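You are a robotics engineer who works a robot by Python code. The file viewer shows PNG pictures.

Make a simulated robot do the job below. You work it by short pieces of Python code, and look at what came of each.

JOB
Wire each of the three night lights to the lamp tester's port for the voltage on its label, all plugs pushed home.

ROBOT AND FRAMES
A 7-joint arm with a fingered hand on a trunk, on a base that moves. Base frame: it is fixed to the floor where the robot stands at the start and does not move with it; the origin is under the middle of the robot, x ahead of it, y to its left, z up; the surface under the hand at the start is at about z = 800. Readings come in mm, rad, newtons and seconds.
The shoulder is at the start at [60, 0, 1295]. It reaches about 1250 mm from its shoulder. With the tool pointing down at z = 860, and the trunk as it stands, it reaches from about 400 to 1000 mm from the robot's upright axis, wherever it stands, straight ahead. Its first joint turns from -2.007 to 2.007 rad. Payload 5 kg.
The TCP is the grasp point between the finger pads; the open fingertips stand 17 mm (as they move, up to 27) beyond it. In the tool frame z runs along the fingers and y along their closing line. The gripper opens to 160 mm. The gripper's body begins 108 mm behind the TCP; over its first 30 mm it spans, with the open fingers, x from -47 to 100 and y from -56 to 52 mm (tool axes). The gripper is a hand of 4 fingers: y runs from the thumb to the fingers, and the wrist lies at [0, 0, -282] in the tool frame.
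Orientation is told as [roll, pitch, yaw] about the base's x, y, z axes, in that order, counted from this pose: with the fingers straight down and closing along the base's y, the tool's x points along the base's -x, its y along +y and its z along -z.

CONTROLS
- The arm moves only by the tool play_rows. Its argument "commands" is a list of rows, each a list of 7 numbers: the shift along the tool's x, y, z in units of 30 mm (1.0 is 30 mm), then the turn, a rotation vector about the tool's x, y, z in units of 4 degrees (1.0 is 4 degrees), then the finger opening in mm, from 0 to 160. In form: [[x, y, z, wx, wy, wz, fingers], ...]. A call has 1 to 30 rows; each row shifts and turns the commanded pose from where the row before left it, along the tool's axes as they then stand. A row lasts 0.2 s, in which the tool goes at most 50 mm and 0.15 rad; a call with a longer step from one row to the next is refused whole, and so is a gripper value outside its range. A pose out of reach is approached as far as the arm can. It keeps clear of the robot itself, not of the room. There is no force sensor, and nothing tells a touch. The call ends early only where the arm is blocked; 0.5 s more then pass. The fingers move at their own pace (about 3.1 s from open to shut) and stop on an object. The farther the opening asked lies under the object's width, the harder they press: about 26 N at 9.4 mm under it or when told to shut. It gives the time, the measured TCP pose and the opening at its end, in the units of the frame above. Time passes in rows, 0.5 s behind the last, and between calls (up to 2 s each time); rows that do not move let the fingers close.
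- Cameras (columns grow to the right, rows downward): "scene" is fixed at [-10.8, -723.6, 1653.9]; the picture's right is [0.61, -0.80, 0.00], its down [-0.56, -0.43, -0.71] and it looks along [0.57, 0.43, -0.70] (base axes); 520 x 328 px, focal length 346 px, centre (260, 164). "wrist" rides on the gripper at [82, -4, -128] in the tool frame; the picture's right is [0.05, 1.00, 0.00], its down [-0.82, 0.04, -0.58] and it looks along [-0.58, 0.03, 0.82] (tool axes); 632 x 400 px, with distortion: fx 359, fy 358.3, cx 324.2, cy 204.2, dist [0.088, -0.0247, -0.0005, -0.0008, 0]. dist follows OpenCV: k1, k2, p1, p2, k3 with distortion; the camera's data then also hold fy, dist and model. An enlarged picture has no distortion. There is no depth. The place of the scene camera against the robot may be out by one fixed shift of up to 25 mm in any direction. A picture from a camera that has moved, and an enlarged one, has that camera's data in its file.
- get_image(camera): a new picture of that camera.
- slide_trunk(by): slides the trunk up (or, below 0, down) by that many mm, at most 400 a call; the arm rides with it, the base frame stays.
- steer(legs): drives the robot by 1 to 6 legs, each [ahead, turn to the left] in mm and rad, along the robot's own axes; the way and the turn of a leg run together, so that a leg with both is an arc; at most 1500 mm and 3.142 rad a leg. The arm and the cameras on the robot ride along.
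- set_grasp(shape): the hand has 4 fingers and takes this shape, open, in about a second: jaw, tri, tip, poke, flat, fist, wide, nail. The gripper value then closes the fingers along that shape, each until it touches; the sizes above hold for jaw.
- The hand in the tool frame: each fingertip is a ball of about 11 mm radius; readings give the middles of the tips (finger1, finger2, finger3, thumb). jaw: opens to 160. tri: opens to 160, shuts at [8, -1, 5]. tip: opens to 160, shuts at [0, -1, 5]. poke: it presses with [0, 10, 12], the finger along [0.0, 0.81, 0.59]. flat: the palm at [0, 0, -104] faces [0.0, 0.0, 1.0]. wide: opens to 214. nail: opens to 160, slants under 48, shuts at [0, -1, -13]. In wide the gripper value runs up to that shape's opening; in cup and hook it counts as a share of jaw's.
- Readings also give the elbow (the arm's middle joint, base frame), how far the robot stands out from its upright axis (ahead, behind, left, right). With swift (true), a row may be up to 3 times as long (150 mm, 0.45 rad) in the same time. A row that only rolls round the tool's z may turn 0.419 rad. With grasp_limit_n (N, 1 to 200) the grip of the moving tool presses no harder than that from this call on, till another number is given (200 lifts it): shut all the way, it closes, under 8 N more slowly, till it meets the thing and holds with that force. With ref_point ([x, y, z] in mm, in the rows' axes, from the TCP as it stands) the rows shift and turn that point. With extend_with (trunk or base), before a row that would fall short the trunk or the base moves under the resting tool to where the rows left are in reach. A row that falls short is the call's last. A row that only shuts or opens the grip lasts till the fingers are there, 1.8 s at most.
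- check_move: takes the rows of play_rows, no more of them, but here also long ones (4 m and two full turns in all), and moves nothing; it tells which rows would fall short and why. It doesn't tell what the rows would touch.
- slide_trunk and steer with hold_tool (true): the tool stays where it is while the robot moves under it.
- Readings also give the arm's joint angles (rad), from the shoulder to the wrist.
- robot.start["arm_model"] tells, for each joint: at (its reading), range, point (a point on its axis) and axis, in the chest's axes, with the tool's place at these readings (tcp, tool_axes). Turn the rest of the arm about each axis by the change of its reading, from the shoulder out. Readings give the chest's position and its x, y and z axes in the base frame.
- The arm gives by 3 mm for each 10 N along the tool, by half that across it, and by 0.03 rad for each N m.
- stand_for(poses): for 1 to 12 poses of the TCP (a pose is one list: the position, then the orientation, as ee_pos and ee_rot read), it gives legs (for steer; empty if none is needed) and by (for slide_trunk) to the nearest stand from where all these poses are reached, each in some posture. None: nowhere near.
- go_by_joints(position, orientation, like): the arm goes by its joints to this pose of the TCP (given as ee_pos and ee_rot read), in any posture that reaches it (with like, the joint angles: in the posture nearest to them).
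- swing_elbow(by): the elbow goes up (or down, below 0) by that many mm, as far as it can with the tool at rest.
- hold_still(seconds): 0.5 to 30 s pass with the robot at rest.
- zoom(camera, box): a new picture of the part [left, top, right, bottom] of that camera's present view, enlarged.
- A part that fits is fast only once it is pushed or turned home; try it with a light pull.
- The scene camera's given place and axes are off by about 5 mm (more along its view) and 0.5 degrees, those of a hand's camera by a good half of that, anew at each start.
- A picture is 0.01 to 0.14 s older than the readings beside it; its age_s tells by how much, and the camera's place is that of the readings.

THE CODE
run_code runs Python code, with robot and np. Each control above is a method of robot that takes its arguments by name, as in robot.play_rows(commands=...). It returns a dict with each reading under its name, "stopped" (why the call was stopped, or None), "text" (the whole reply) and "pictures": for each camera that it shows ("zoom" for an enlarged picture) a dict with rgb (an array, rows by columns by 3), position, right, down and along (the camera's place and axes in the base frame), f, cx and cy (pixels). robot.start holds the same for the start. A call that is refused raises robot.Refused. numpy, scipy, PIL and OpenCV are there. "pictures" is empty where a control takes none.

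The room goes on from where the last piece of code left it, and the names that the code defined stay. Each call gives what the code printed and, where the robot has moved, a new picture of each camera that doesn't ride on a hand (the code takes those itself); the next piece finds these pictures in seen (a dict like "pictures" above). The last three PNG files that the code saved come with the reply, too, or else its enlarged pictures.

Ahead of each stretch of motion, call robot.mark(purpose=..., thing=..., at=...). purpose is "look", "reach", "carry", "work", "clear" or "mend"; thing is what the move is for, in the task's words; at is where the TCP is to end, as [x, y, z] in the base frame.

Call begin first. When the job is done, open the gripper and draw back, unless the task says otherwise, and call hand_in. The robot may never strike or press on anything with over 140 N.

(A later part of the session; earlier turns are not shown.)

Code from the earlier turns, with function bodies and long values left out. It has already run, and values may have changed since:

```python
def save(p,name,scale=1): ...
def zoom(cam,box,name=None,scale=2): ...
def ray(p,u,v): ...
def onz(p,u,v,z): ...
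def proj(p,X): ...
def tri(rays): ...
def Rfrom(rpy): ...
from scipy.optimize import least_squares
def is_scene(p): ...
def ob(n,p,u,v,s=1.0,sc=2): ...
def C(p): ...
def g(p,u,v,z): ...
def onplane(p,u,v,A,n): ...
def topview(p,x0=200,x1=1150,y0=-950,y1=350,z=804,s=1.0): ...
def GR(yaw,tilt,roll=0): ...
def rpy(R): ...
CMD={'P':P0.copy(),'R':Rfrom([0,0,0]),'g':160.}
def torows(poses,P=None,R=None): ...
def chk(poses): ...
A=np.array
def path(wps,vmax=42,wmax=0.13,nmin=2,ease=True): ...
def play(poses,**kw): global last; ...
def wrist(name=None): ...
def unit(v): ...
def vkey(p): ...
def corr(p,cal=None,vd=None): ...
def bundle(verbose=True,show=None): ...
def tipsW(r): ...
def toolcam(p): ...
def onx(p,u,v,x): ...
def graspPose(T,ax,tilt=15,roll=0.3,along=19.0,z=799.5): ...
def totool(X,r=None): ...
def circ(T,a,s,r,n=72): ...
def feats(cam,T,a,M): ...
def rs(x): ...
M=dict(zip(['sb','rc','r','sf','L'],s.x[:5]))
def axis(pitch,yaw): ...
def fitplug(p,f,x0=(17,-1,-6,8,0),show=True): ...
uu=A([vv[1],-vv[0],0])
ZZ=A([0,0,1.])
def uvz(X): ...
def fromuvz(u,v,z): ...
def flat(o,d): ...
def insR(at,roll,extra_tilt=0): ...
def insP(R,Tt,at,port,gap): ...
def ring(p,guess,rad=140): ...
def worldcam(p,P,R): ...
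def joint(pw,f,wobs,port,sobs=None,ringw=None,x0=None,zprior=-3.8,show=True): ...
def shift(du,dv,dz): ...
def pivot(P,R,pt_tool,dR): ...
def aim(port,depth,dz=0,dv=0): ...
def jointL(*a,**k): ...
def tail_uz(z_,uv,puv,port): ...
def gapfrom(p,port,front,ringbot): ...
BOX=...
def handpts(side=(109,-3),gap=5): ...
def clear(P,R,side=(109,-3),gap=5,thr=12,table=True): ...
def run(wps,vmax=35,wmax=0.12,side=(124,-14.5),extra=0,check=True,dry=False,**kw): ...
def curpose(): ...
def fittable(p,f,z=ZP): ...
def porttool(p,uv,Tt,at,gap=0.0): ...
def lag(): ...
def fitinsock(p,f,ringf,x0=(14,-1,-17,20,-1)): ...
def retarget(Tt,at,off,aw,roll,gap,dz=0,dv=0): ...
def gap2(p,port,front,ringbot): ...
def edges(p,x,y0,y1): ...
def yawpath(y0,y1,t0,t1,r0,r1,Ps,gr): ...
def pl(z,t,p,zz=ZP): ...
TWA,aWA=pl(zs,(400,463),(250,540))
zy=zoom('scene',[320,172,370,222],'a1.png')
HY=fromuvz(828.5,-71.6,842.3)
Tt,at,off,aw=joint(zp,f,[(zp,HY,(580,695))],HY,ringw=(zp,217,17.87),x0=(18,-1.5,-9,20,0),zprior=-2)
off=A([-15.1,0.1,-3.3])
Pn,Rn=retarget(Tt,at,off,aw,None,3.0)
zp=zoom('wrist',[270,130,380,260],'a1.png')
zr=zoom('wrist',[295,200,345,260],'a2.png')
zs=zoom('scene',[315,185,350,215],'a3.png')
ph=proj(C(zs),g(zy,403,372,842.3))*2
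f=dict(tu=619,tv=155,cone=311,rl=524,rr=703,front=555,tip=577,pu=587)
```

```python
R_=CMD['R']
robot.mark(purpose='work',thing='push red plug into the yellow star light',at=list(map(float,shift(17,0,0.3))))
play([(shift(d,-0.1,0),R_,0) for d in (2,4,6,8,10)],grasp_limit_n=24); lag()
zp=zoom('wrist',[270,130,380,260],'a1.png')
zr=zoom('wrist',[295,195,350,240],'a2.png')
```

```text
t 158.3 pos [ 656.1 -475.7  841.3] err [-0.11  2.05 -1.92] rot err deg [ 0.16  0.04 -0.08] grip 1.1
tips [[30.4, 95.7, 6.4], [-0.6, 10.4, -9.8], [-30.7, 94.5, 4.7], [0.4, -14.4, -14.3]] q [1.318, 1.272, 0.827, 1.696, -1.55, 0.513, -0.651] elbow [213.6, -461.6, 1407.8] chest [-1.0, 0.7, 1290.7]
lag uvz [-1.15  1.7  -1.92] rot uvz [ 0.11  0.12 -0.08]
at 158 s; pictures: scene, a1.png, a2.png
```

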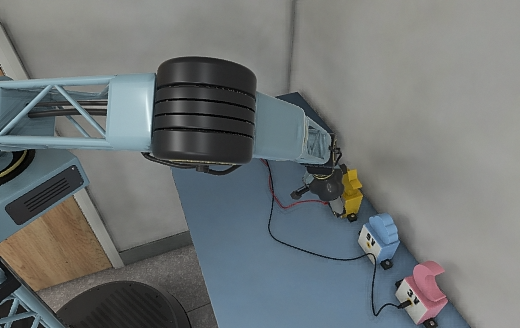

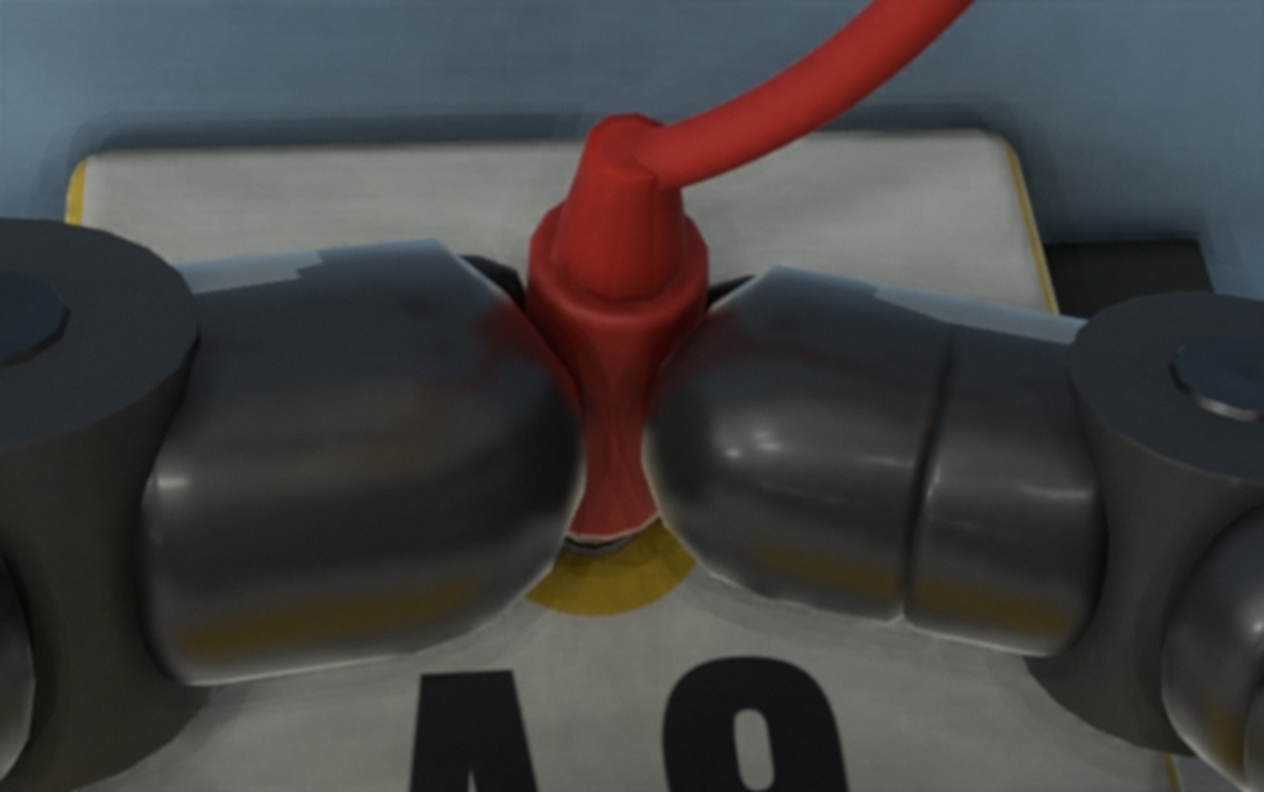

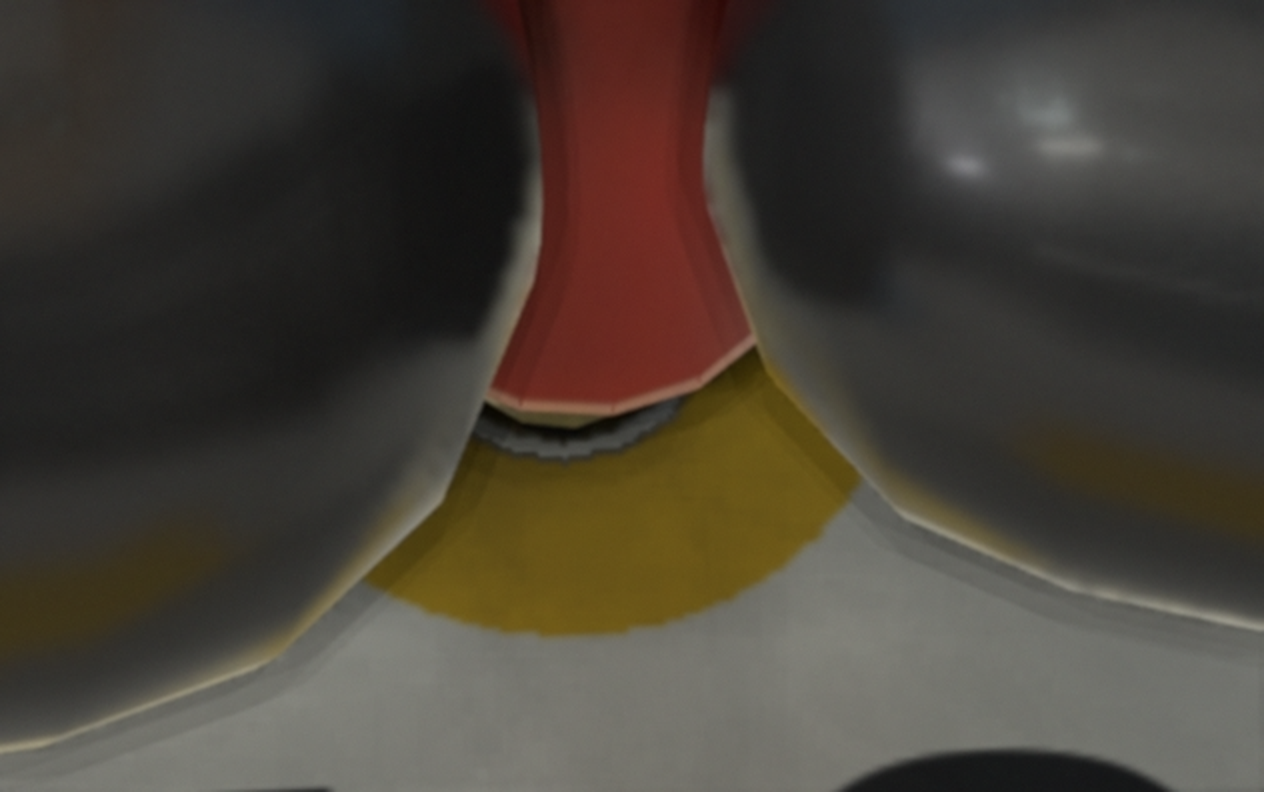

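```python
print('gap',gap2(zr,HY,413,636))
f=dict(tu=625,tv=145,cone=301,rl=529,rr=709,front=539)
def fit2(p,f,zprior=-2):
    cam=toolcam(p); P,R=curpose()
    def rs(x):
        F=feats(cam,x[:3],axis(x[3],x[4]),M); return [(F[k]-f[k])/2 for k in f]+[((x[:3]+axis(x[3],x[4])*x[0])[2]-zprior)/0.5]
    s=least_squares(rs,(19,-1.5,-8,19,0)); x=s.x; a=axis(x[3],x[4])
    print('tail',x[:3],'pitch %.1f yaw %.1f'%(x[3],x[4]),'axis dev (v,z)',np.degrees(uvz(R@a)[1:]),'res',np.round(s.fun*2,1)); return x[:3],a
print((Tt+at*Tt[0])[2])
T2,a2=fit2(zp,f,zprior=(Tt+at*Tt[0])[2])
```

```text
gap 5.38
-1.3228055082988872
tail [20.36 -1.67 -8.17] pitch 20.4 yaw 0.9 axis dev (v,z) [ 1.13 -0.93] res [ 0.1 -0.7  0.9 -1.4  1.4  0.   1. ]
at 158 s; pictures: none, as the robot has not moved
```

```python
play([(shift(d,0.35*min(1,d/3),0),R_,0) for d in (1.5,3,4.5,6)],grasp_limit_n=200); lag()
zp=zoom('wrist',[270,130,380,260],'a1.png')
zr=zoom('wrist',[295,195,350,240],'a2.png')
```

```text
t 159.5 pos [ 659.7 -479.5  841.5] err [-1.83  1.05 -1.72] rot err deg [ 0.23  0.06 -0.06] grip 1.1
tips [[30.4, 95.7, 6.4], [-0.6, 10.4, -9.8], [-30.7, 94.5, 4.7], [0.4, -14.4, -14.3]] q [1.319, 1.288, 0.84, 1.681, -1.55, 0.527, -0.661] elbow [212.2, -464.7, 1406.3] chest [0.7, 1.1, 1294.3]
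lag uvz [-2.11 -0.04 -1.72] rot uvz [ 0.17  0.17 -0.06]
at 160 s; pictures: scene, a1.png, a2.png
```

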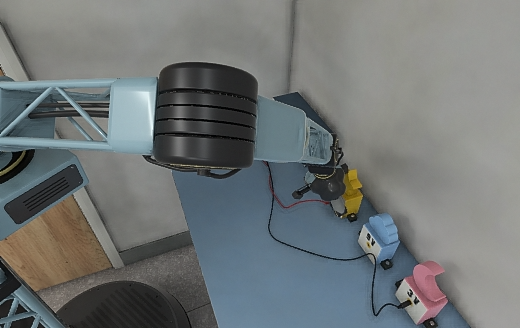

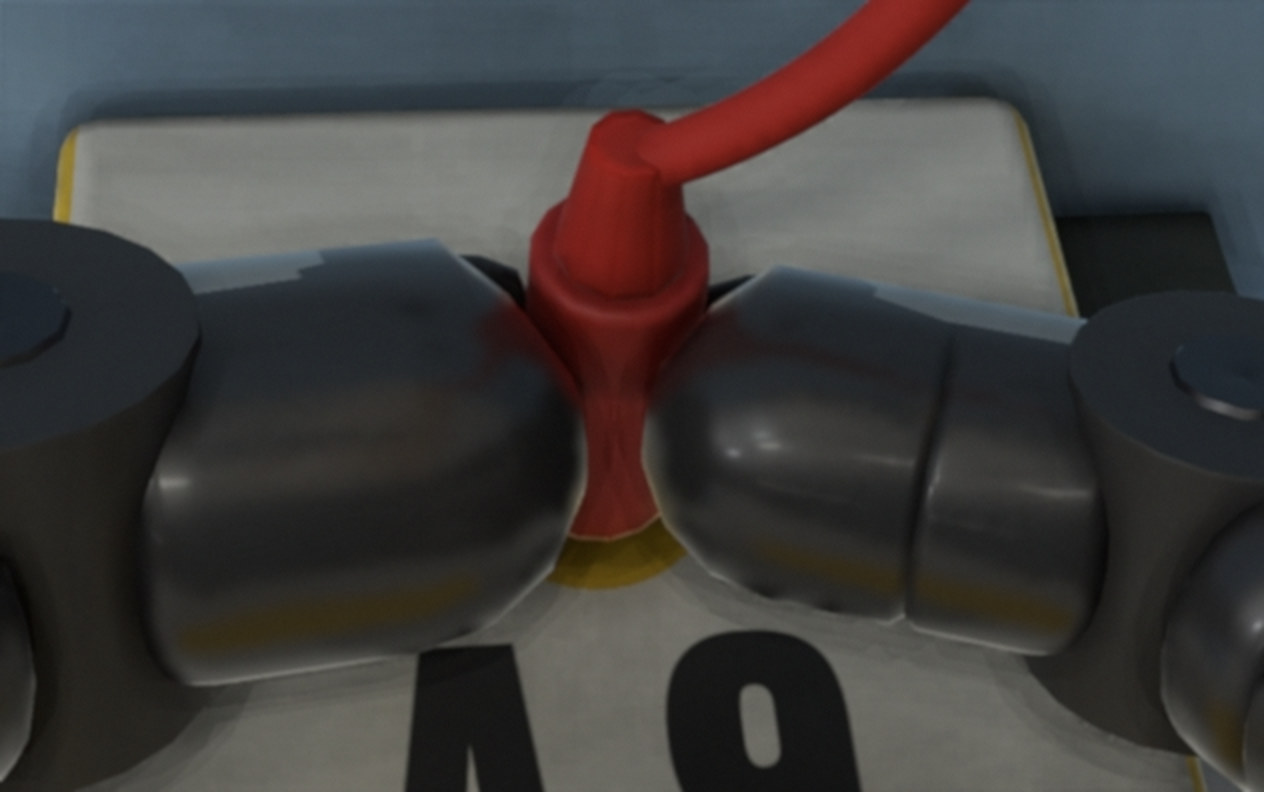

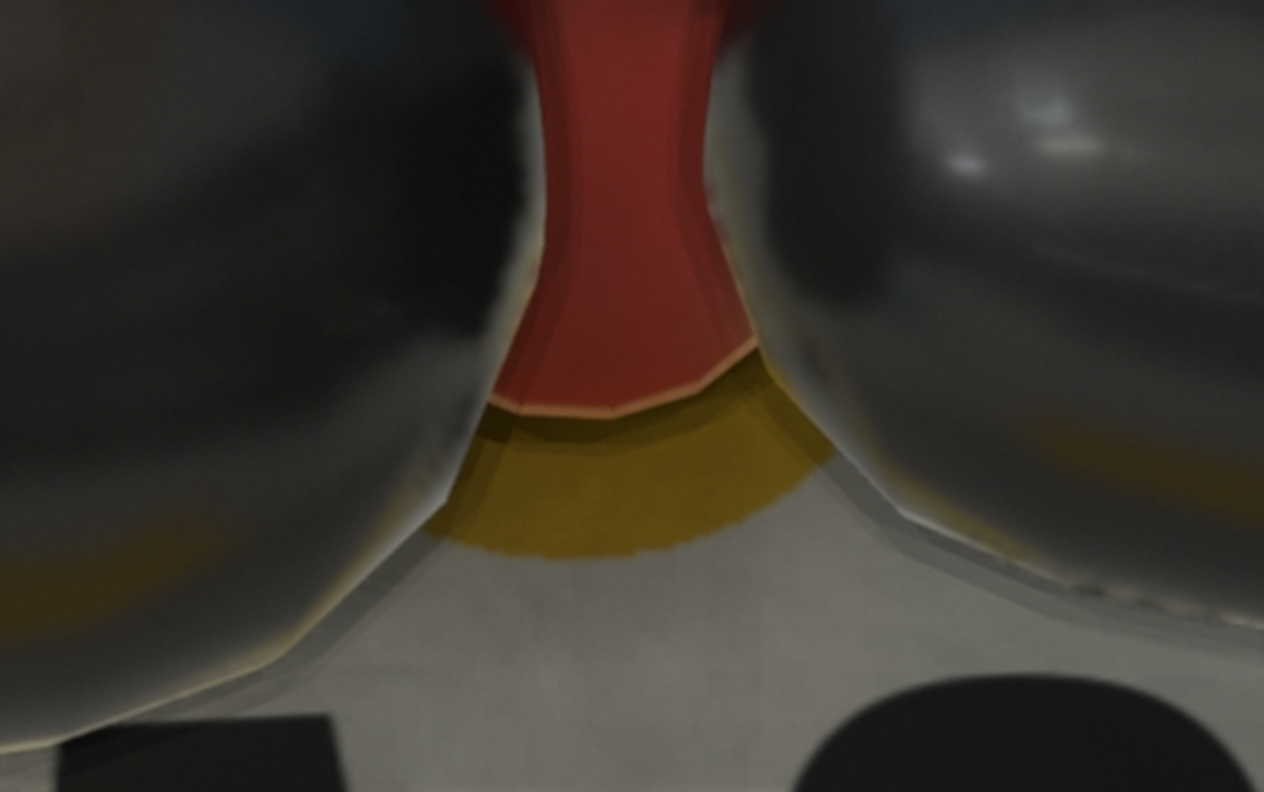

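```python
print('gap',gap2(zr,HY,418,560))
play([(shift(d,0,0),R_,0) for d in (1.4,2.8,4.0)]); lag()
zp=zoom('wrist',[270,130,380,260],'a1.png')
zr=zoom('wrist',[295,195,350,240],'a2.png')
```

```text
gap 1.34
t 160.6 pos [ 662.  -480.6  842.2] err [-2.95  2.02 -1.02] rot err deg [ 0.07  0.1  -0.06] grip 0.6
tips [[30.4, 95.7, 6.4], [-0.6, 10.4, -9.8], [-30.7, 94.5, 4.7], [0.4, -14.4, -14.3]] q [1.314, 1.292, 0.84, 1.669, -1.543, 0.529, -0.672] elbow [213.8, -463.3, 1403.2] chest [0.7, 1.1, 1294.4]
lag uvz [-3.57  0.2  -1.02] rot uvz [ 0.    0.12 -0.06]
at 161 s; pictures: scene, a1.png, a2.png
```

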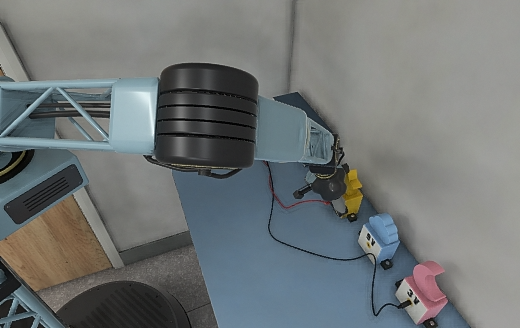

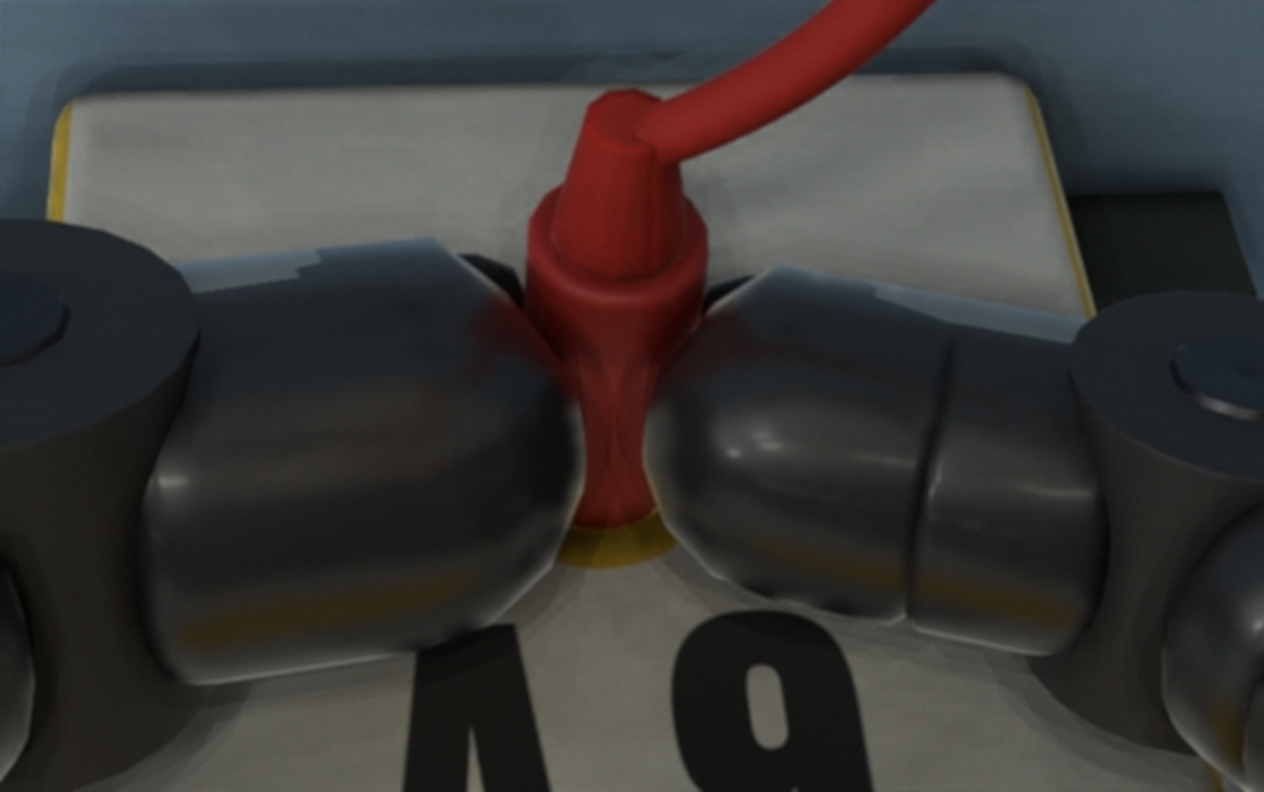

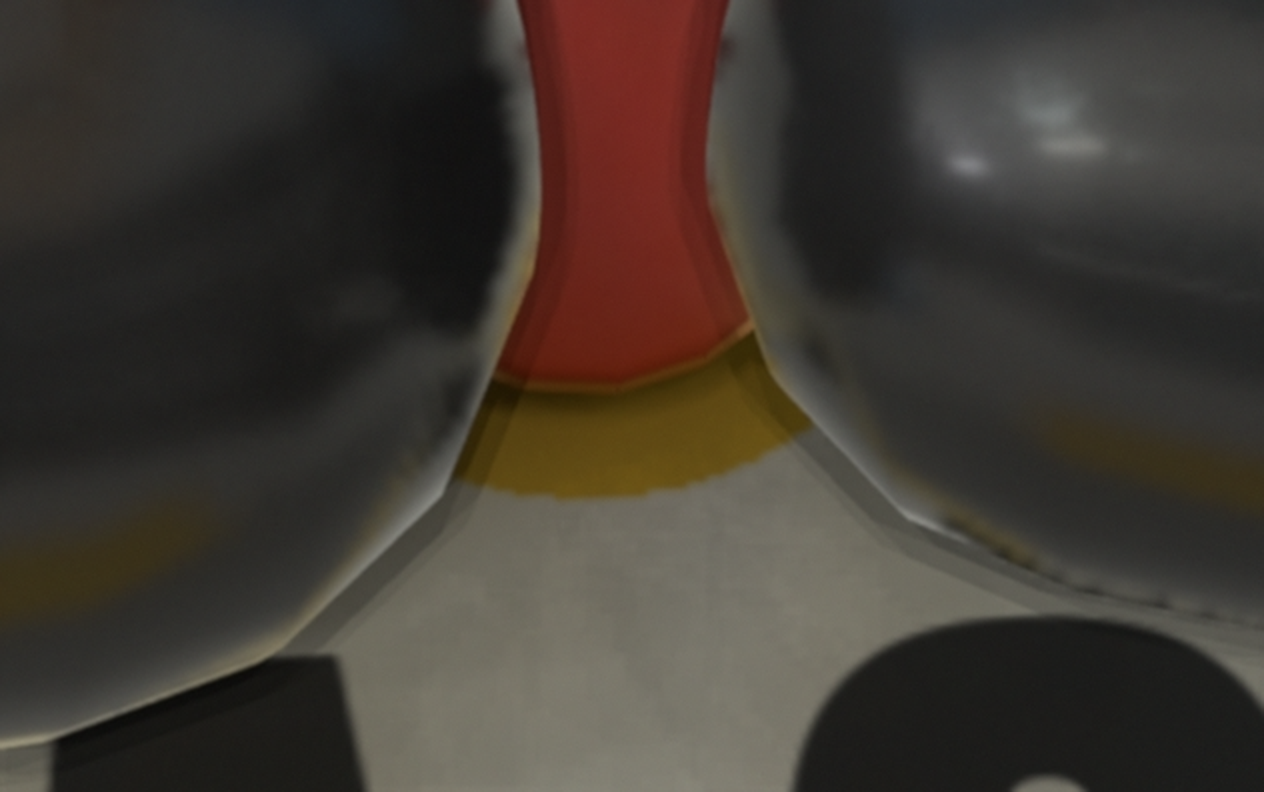

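```python
print('gap',gap2(zr,HY,394,499))
robot.mark(purpose='work',thing='red plug, light pull check',at=list(map(float,shift(-5,0,0))))
play([(shift(-2.5,0,0),R_,0),(shift(-5,0,0),R_,0)]); lag()
zr=zoom('wrist',[295,195,350,240],'a1.png')
zs=zoom('scene',[160,120,240,185],'a2.png')
zs2=zoom('scene',[160,90,400,290],'a3.png')
```

```text
gap -0.45
t 161.1 pos [ 662.5 -480.7  842.4] err [ 1.83 -0.66 -0.82] rot err deg [ 0.1  -0.05 -0.02] grip 0.1
tips [[30.4, 95.7, 6.4], [-0.6, 10.4, -9.8], [-30.7, 94.5, 4.7], [0.4, -14.4, -14.3]] q [1.316, 1.288, 0.838, 1.672, -1.546, 0.524, -0.667] elbow [215.4, -464.4, 1403.7] chest [0.2, -0.6, 1293.4]
lag uvz [ 1.91  0.38 -0.82] rot uvz [ 0.11  0.   -0.02]
at 161 s; pictures: scene, a1.png, a2.png, a3.png
```

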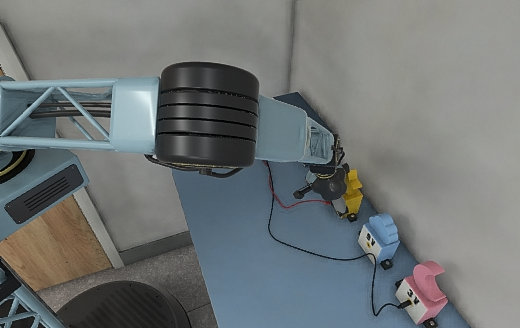

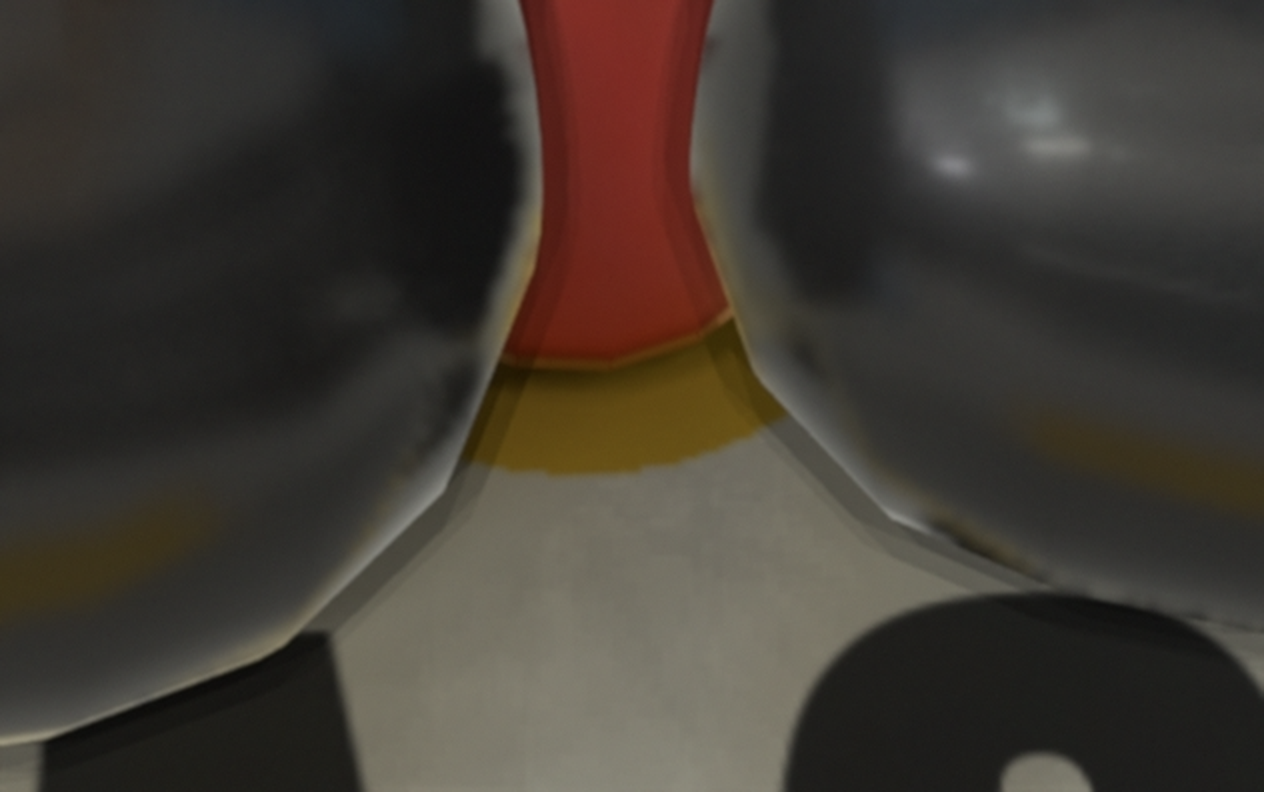

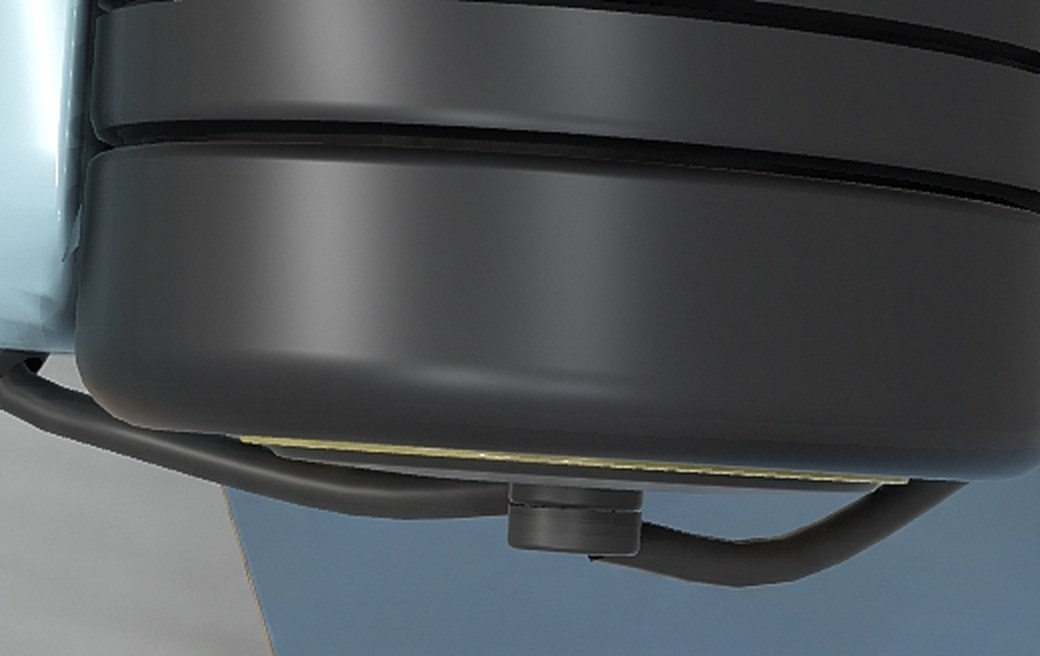

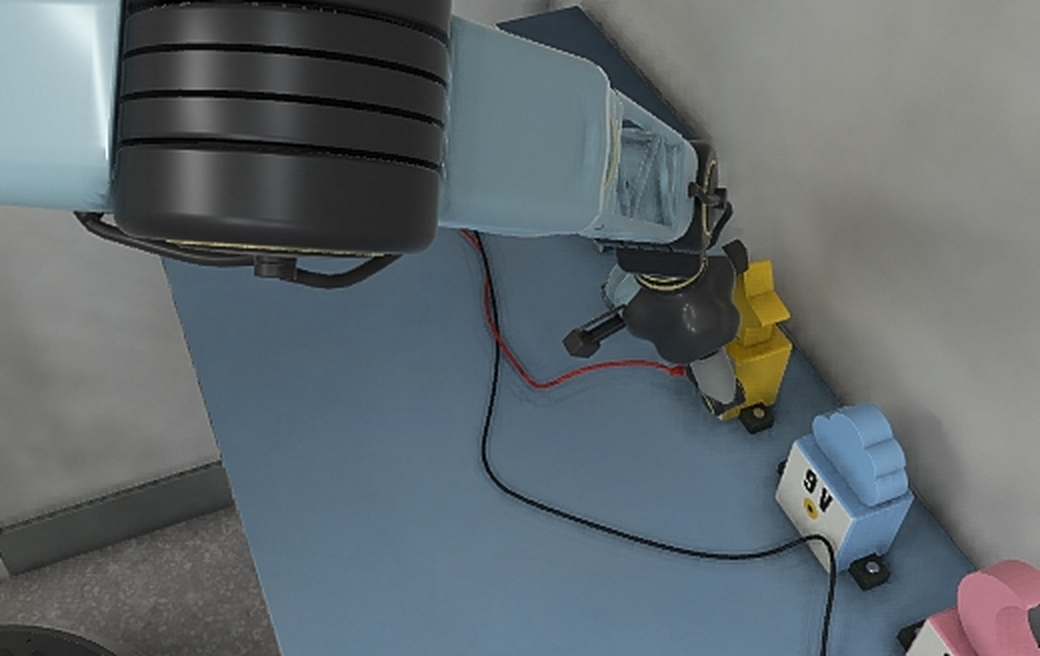

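```python
TWA2=TWA+A([1.5,-2,0])
Pg,Rg=graspPose(TWA2,aWA,tilt=32,roll=5.5,along=20.8,z=800)
Ph=Pg+ZZ*28
P0=CMD['P'].copy()+uu*1.2; R0=CMD['R'].copy()
wp=[(P0-R0[:,2]*24,R0,12),(fromuvz(755,-62,900),GR(-42,21,6),17),(fromuvz(660,20,915),GR(-80,24,6),17),(fromuvz(560,160,912),GR(-125,28,5.5),17),(fromuvz(478,295,885),GR(-168,31,5.5),17),(Ph+ZZ*20-aWA*5,GR(-188,32,5.5),17),(Ph,Rg,17)]
ps=path(wp,vmax=38,wmax=0.125); print(len(ps))
run(wp,vmax=38,wmax=0.125,dry=True)
chk([ps[i] for i in range(0,len(ps),2)]+[ps[-1],(Pg,Rg,15)])
print(uvz(Pg),uvz(Pg-Rg[:,2]*282),uvz(Pg+Rg@A([86,-4,-130])))
```

```text
24
24 rows; near: {}
every row is in reach
fingertips at the last pose, as now bent (base frame): [[563.0, -28.0, 817.0], [564.0, 60.0, 838.0], [514.0, -15.0, 849.0], [571.0, 85.0, 839.0]]
every row is in reach
fingertips at the last pose, as now bent (base frame): [[564.0, -28.0, 789.0], [564.0, 60.0, 810.0], [514.0, -15.0, 821.0], [571.0, 85.0, 811.0]]
[443.9  349.83 800.03] [ 577.32  420.92 1038.08] [574.35 406.38 864.02]
at 161 s; pictures: scene
```

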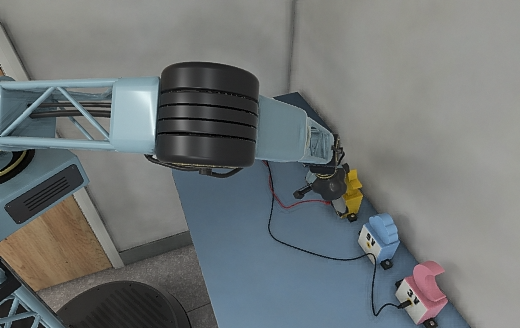

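```python
robot.mark(purpose='clear',thing='red plug in the yellow star light',at=list(map(float,wp[0][0])))
play([(P0,R0,12)],grasp_limit_n=6)
robot.mark(purpose='reach',thing='free white plug',at=list(map(float,Pg)))
run(wp,vmax=38,wmax=0.125); lag()
zp=zoom('wrist',[260,95,380,175],'a1.png')
w=wrist('a2.png')
zs=zoom('scene',[315,175,365,225],'a3.png')
```

```text
t 161.8 pos [ 662.4 -479.9  843.1] err [ 0.7   0.76 -0.12] rot err deg [ 0.13 -0.   -0.02] grip 2.4
tips [[30.4, 95.7, 6.4], [0.2, 12.7, -9.7], [-30.7, 94.5, 4.7], [-0.5, -16.8, -14.1]] q [1.314, 1.288, 0.838, 1.674, -1.546, 0.524, -0.667] elbow [212.9, -461.6, 1405.5] chest [-0.2, -0.2, 1293.5]
24 rows; near: {}
t 167.3 pos [558.6  70.4 828. ] err [-2.19  0.1  -0.03] rot err deg [ 0.1  -0.01  0.26] grip 16.2
tips [[30.4, 122.1, -12.0], [-0.2, 18.8, -12.8], [-29.6, 122.0, -12.6], [0.3, -20.5, -13.7]] q [0.653, 1.543, 1.079, 1.724, -1.105, 1.375, 2.697] elbow [479.9, -274.0, 1288.6] chest [0.9, 0.3, 1291.4]
lag uvz [-1.93 -1.04 -0.03] rot uvz [0.09 0.05 0.26]
at 167 s; pictures: scene, a1.png, a2.png, a3.png
```

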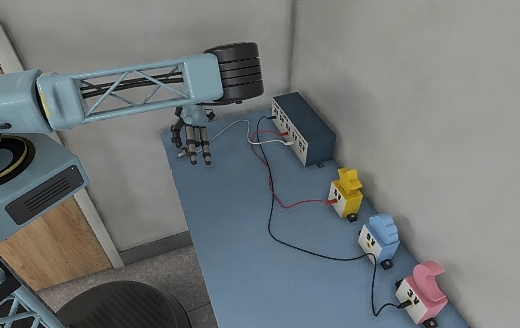

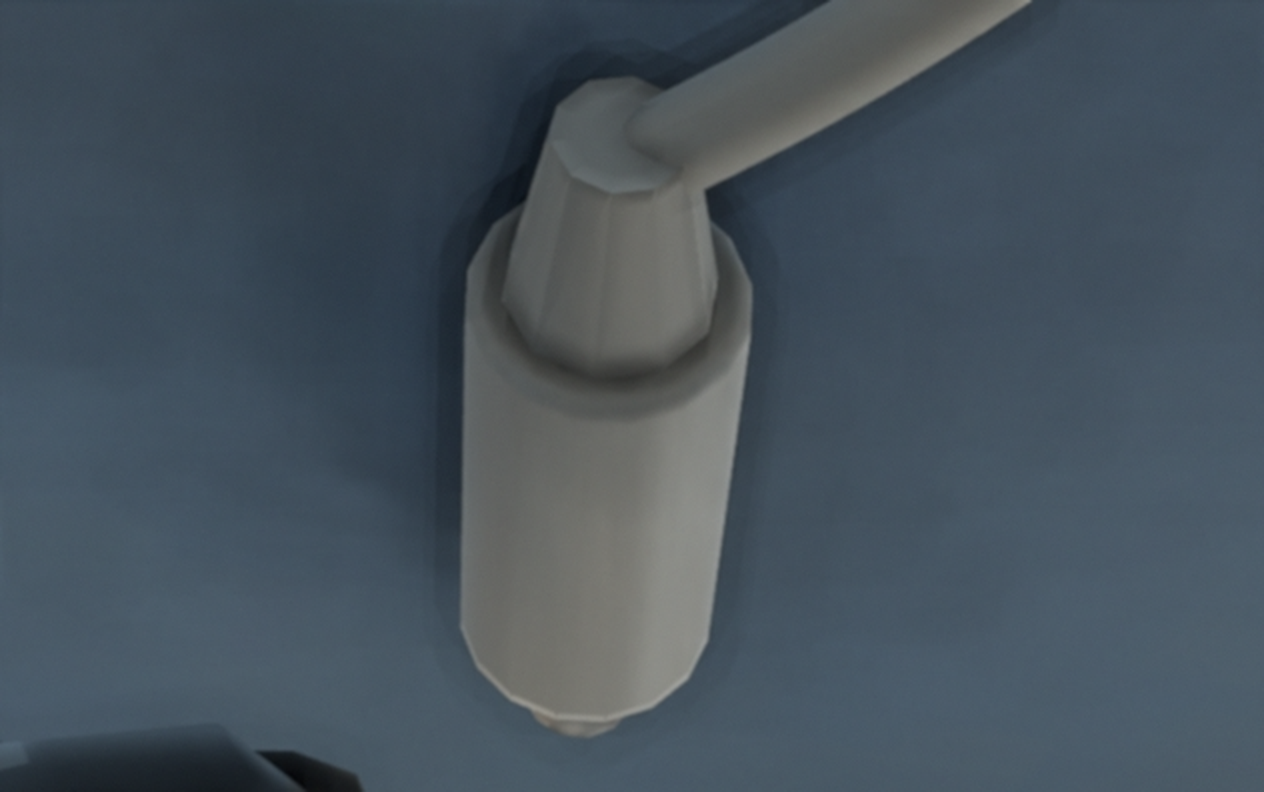

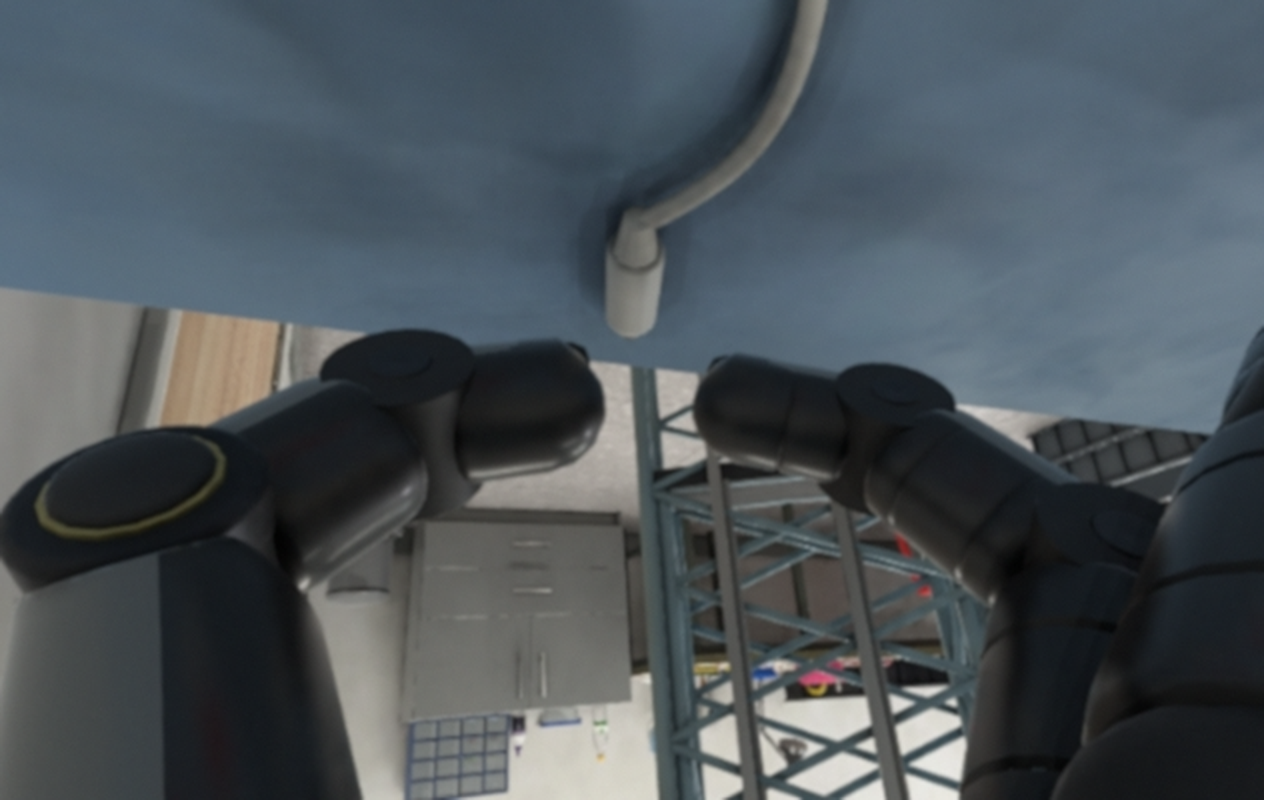

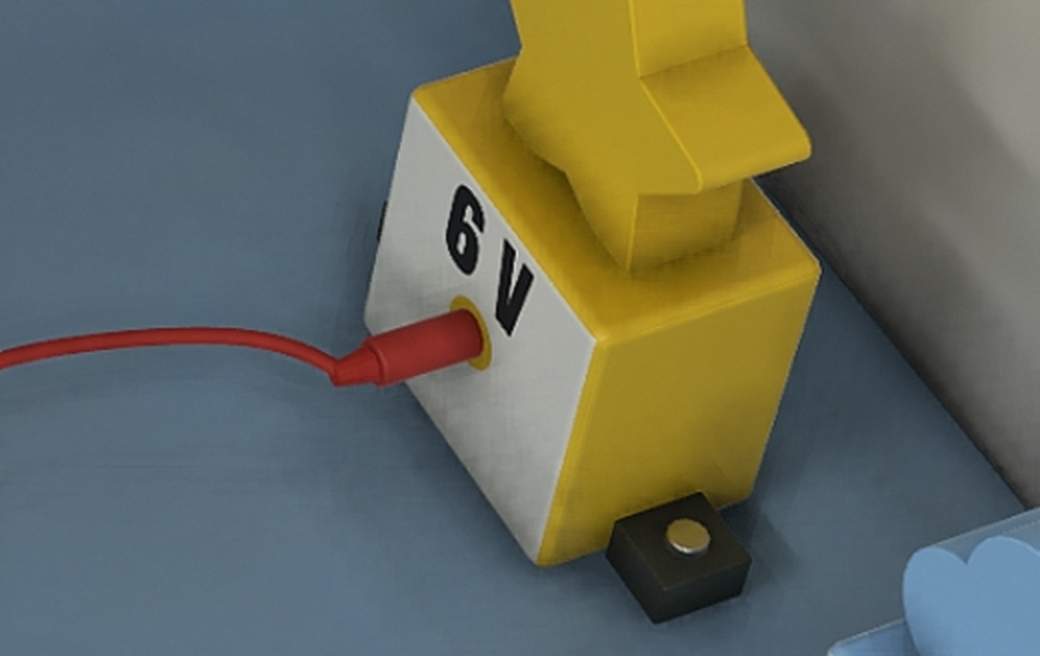

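```python
T,ax=fittable(zp,dict(tu=617,tv=135,cone=381,rl=465,rr=753,front=721,tip=738,pu=577))
Pg,Rg=graspPose(T,ax,tilt=32,roll=5.5,along=20.8,z=800)
d=Pg-CMD['P']; print(Pg,d)
if np.linalg.norm(d[:2])<6:
    robot.mark(purpose='reach',thing='free white plug',at=list(map(float,Pg)))
    ps=[(Pg+ZZ*h+(CMD['P']-Pg-ZZ*28)*f_,Rg,15) for h,f_ in [(22,0.4),(14,0),(7,0),(2.5,0),(0,0)]]+[(Pg,Rg,0)]*4
    play(ps,grasp_limit_n=6)
    zp=zoom('wrist',[270,130,380,260],'a1.png')
```

```text
tail [582.74  67.78] yaw 167.9 res [ 2.   3.1 -0.7 -0.1 -2.7 -6.3  2.2  0.7]
[562.34  71.86 800.03] [  1.55   1.57 -28.  ]
t 169.9 pos [562.   72.1 802.8] err [-0.34  0.24  2.77] rot err deg [-0.43 -0.28  0.27] grip 5.7
tips [[29.6, 119.7, -10.8], [0.4, 11.5, -11.2], [-30.0, 110.6, -3.0], [0.3, -16.1, -15.0]] q [0.635, 1.578, 1.054, 1.688, -1.133, 1.358, 2.695] elbow [482.7, -265.1, 1271.3] chest [-0.4, 0.0, 1293.5]
at 170 s; pictures: scene, a1.png
```

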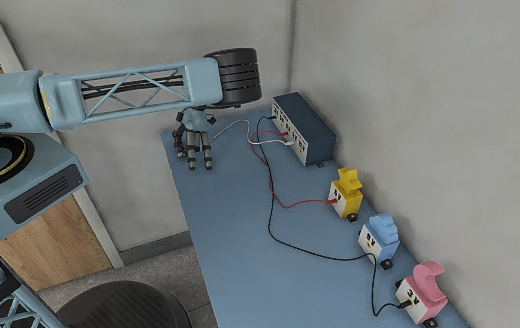

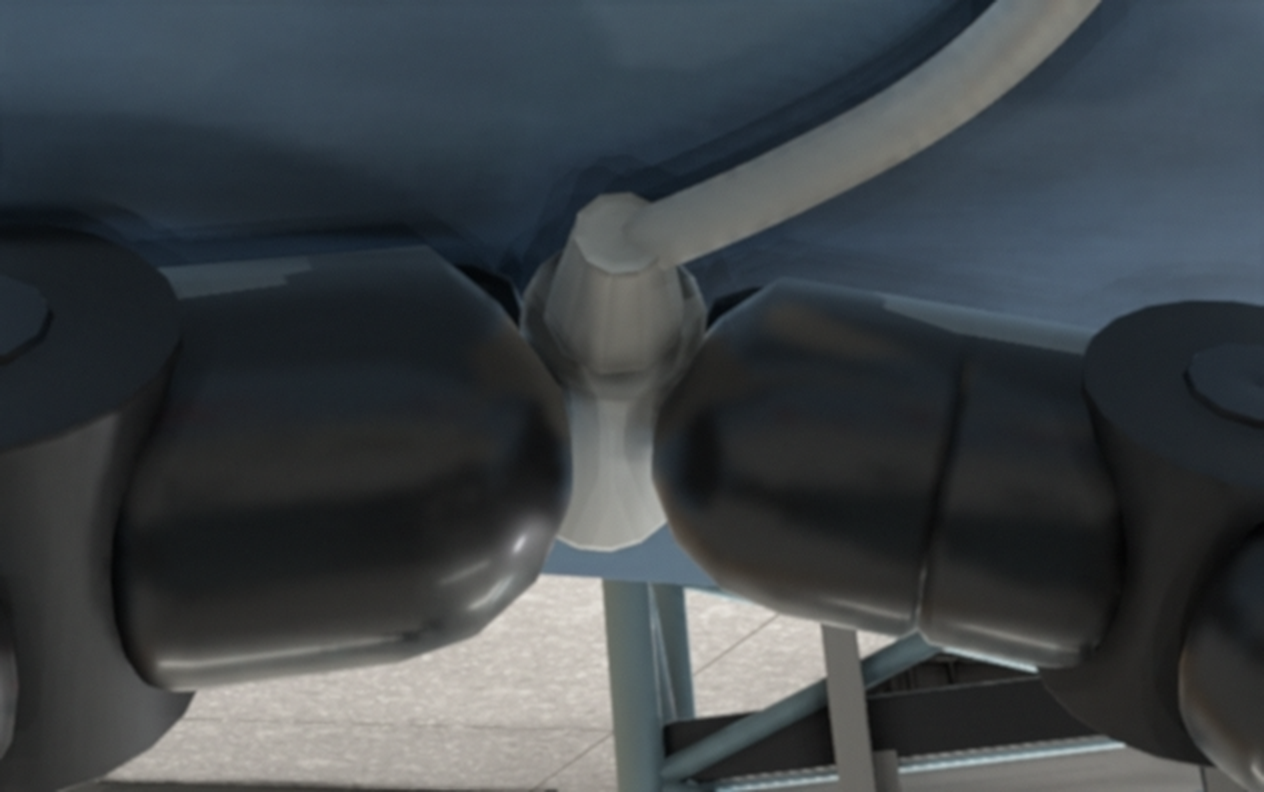

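```python
HB=fromuvz(828.2,-241.4,842.3)
robot.mark(purpose='carry',thing='white plug to the blue cloud light (9 V)',at=list(map(float,HB-uu*40)))
play([(Pg+ZZ*h,Rg,0) for h in (4,10,18,26,34)])
zp=zoom('wrist',[270,130,380,260],'a1.png')
zs=zoom('scene',[200,100,340,220],'a2.png')
zb=zoom('scene',[320,215,420,325],'a3.png')
```

```text
t 171.4 pos [561.3  72.4 834.3] err [-1.04  0.54  0.27] rot err deg [ 0.02 -0.1   0.15] grip 4.4
tips [[30.7, 108.7, -2.0], [-0.5, 12.0, -11.7], [-30.2, 107.7, -3.1], [-0.1, -16.0, -14.0]] q [0.656, 1.548, 1.089, 1.721, -1.108, 1.382, 2.705] elbow [476.0, -274.0, 1289.7] chest [0.0, 0.0, 1294.0]
at 171 s; pictures: scene, a1.png, a2.png, a3.png
```

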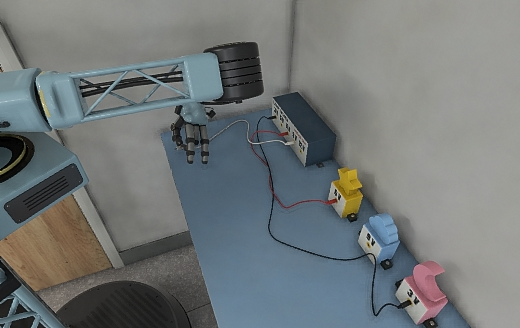

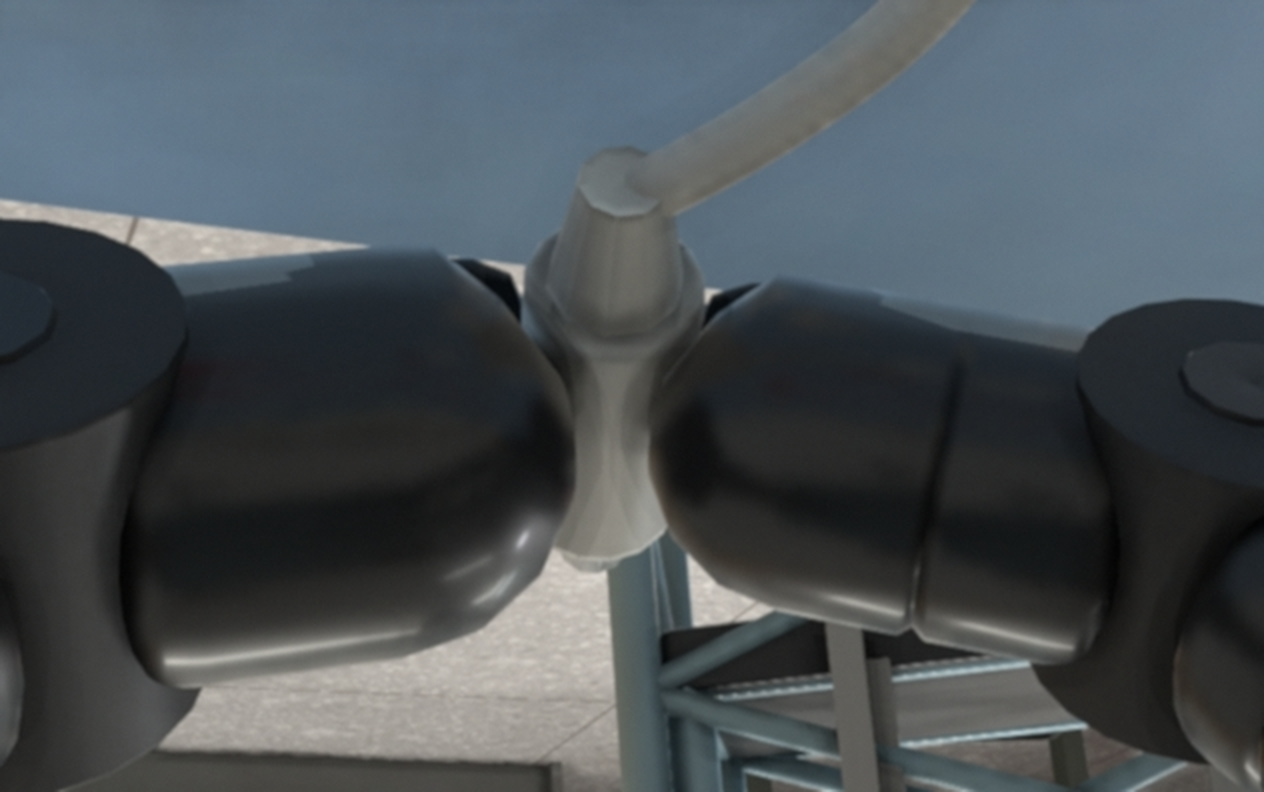

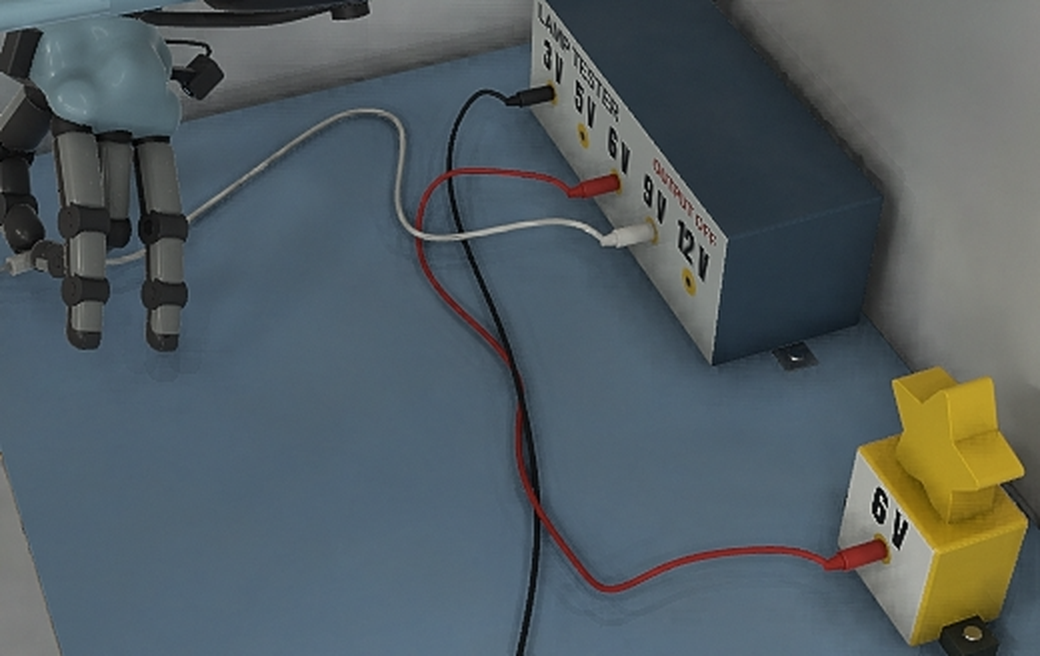

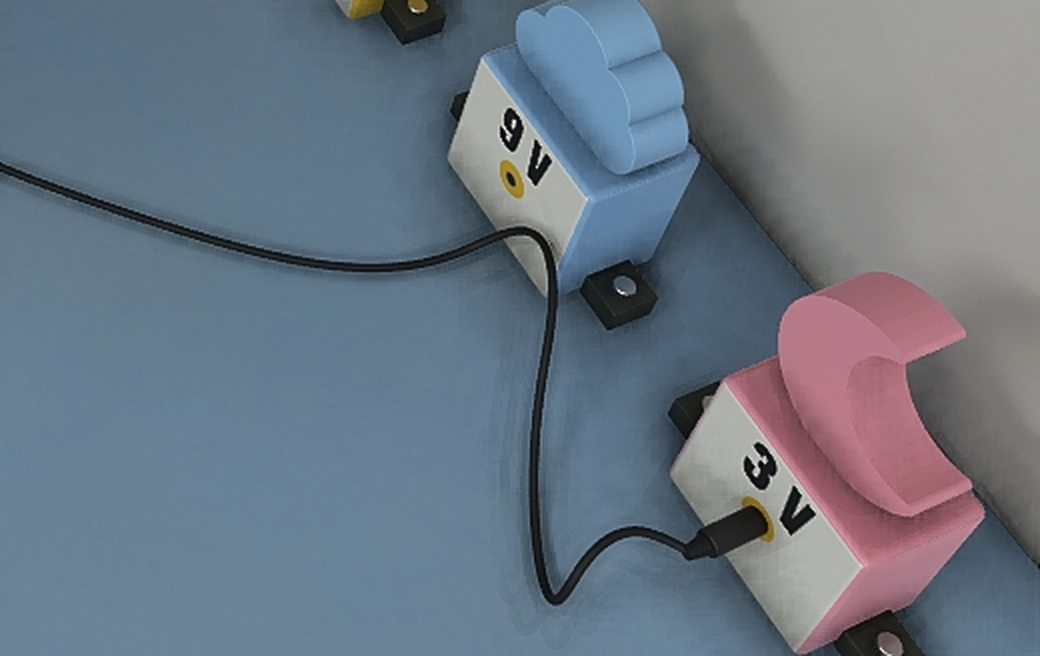

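```python
Tt,at=fitplug(zp,dict(tu=619,tv=181,cone=338,rl=524,rr=704,front=560,tip=573,pu=591),x0=(17,-1,-10,20,0))
for u_ in (815,822,829):
    o,d=ray(C(zb),525/2,230/2); X=o+d*(u_-o@uu)/(d@uu); print('loop apex',uvz(X))
BOX['redplug2']=([790,-78,835],[830,-65,849])
at0=axis(20,0); Tt0=A([19.3,-1.8,-8.0])
for rl in (8,12,15,19):
    R_=insR(at0,rl); P_=insP(R_,Tt0,at0,HB,-12)
    print(rl,'shut',clear(P_,R_,side=(95,5),thr=18)); print('   open',clear(P_,R_,side=(123,-12),gap=12,thr=18))
```

```text
tail [ 19.17  -1.86 -10.78] pitch 22.8 yaw 0.1 tip [-22.94  -1.76   6.9 ] res [ 1.8  1.2 -0.8 -3.4  1.  -2.5  2.2  0.6  0.9] sd [0.61 0.09 1.07 0.41 0.25]
loop apex [ 815.   -268.65  849.78]
loop apex [ 822.   -263.29  837.45]
loop apex [ 829.   -257.93  825.13]
8 shut [('f3', 'blue_orn', 16.6), ('f2', 'blue', 8.7), ('th', 'blue', 7.2)]
   open [('f3', 'yellow', -0.8), ('f3', 'yellow_orn', 0.4), ('f2', 'blue', 8.7), ('th', 'blue', 7.2)]
12 shut [('f3', 'blue_orn', 14.2), ('f2', 'blue', 8.7), ('th', 'blue', 7.2)]
   open [('f3', 'yellow', 3.7), ('f3', 'yellow_orn', 2.4), ('f2', 'blue', 8.7), ('th', 'blue', 7.2)]
15 shut [('f3', 'blue_orn', 12.4), ('f2', 'blue', 8.7), ('th', 'blue', 7.2)]
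   open [('f3', 'yellow', 9.1), ('f3', 'yellow_orn', 4.5), ('f2', 'blue', 8.7), ('th', 'blue', 7.2)]
19 shut [('f3', 'blue_orn', 10.3), ('f2', 'blue', 8.7), ('th', 'blue', 7.2)]
   open [('f3', 'yellow', 17.4), ('f3', 'yellow_orn', 7.8), ('f3', 'blue_orn', 16.8), ('f2', 'blue', 8.7), ('th', 'blue', 7.2)]
at 171 s; pictures: none, as the robot has not moved
```

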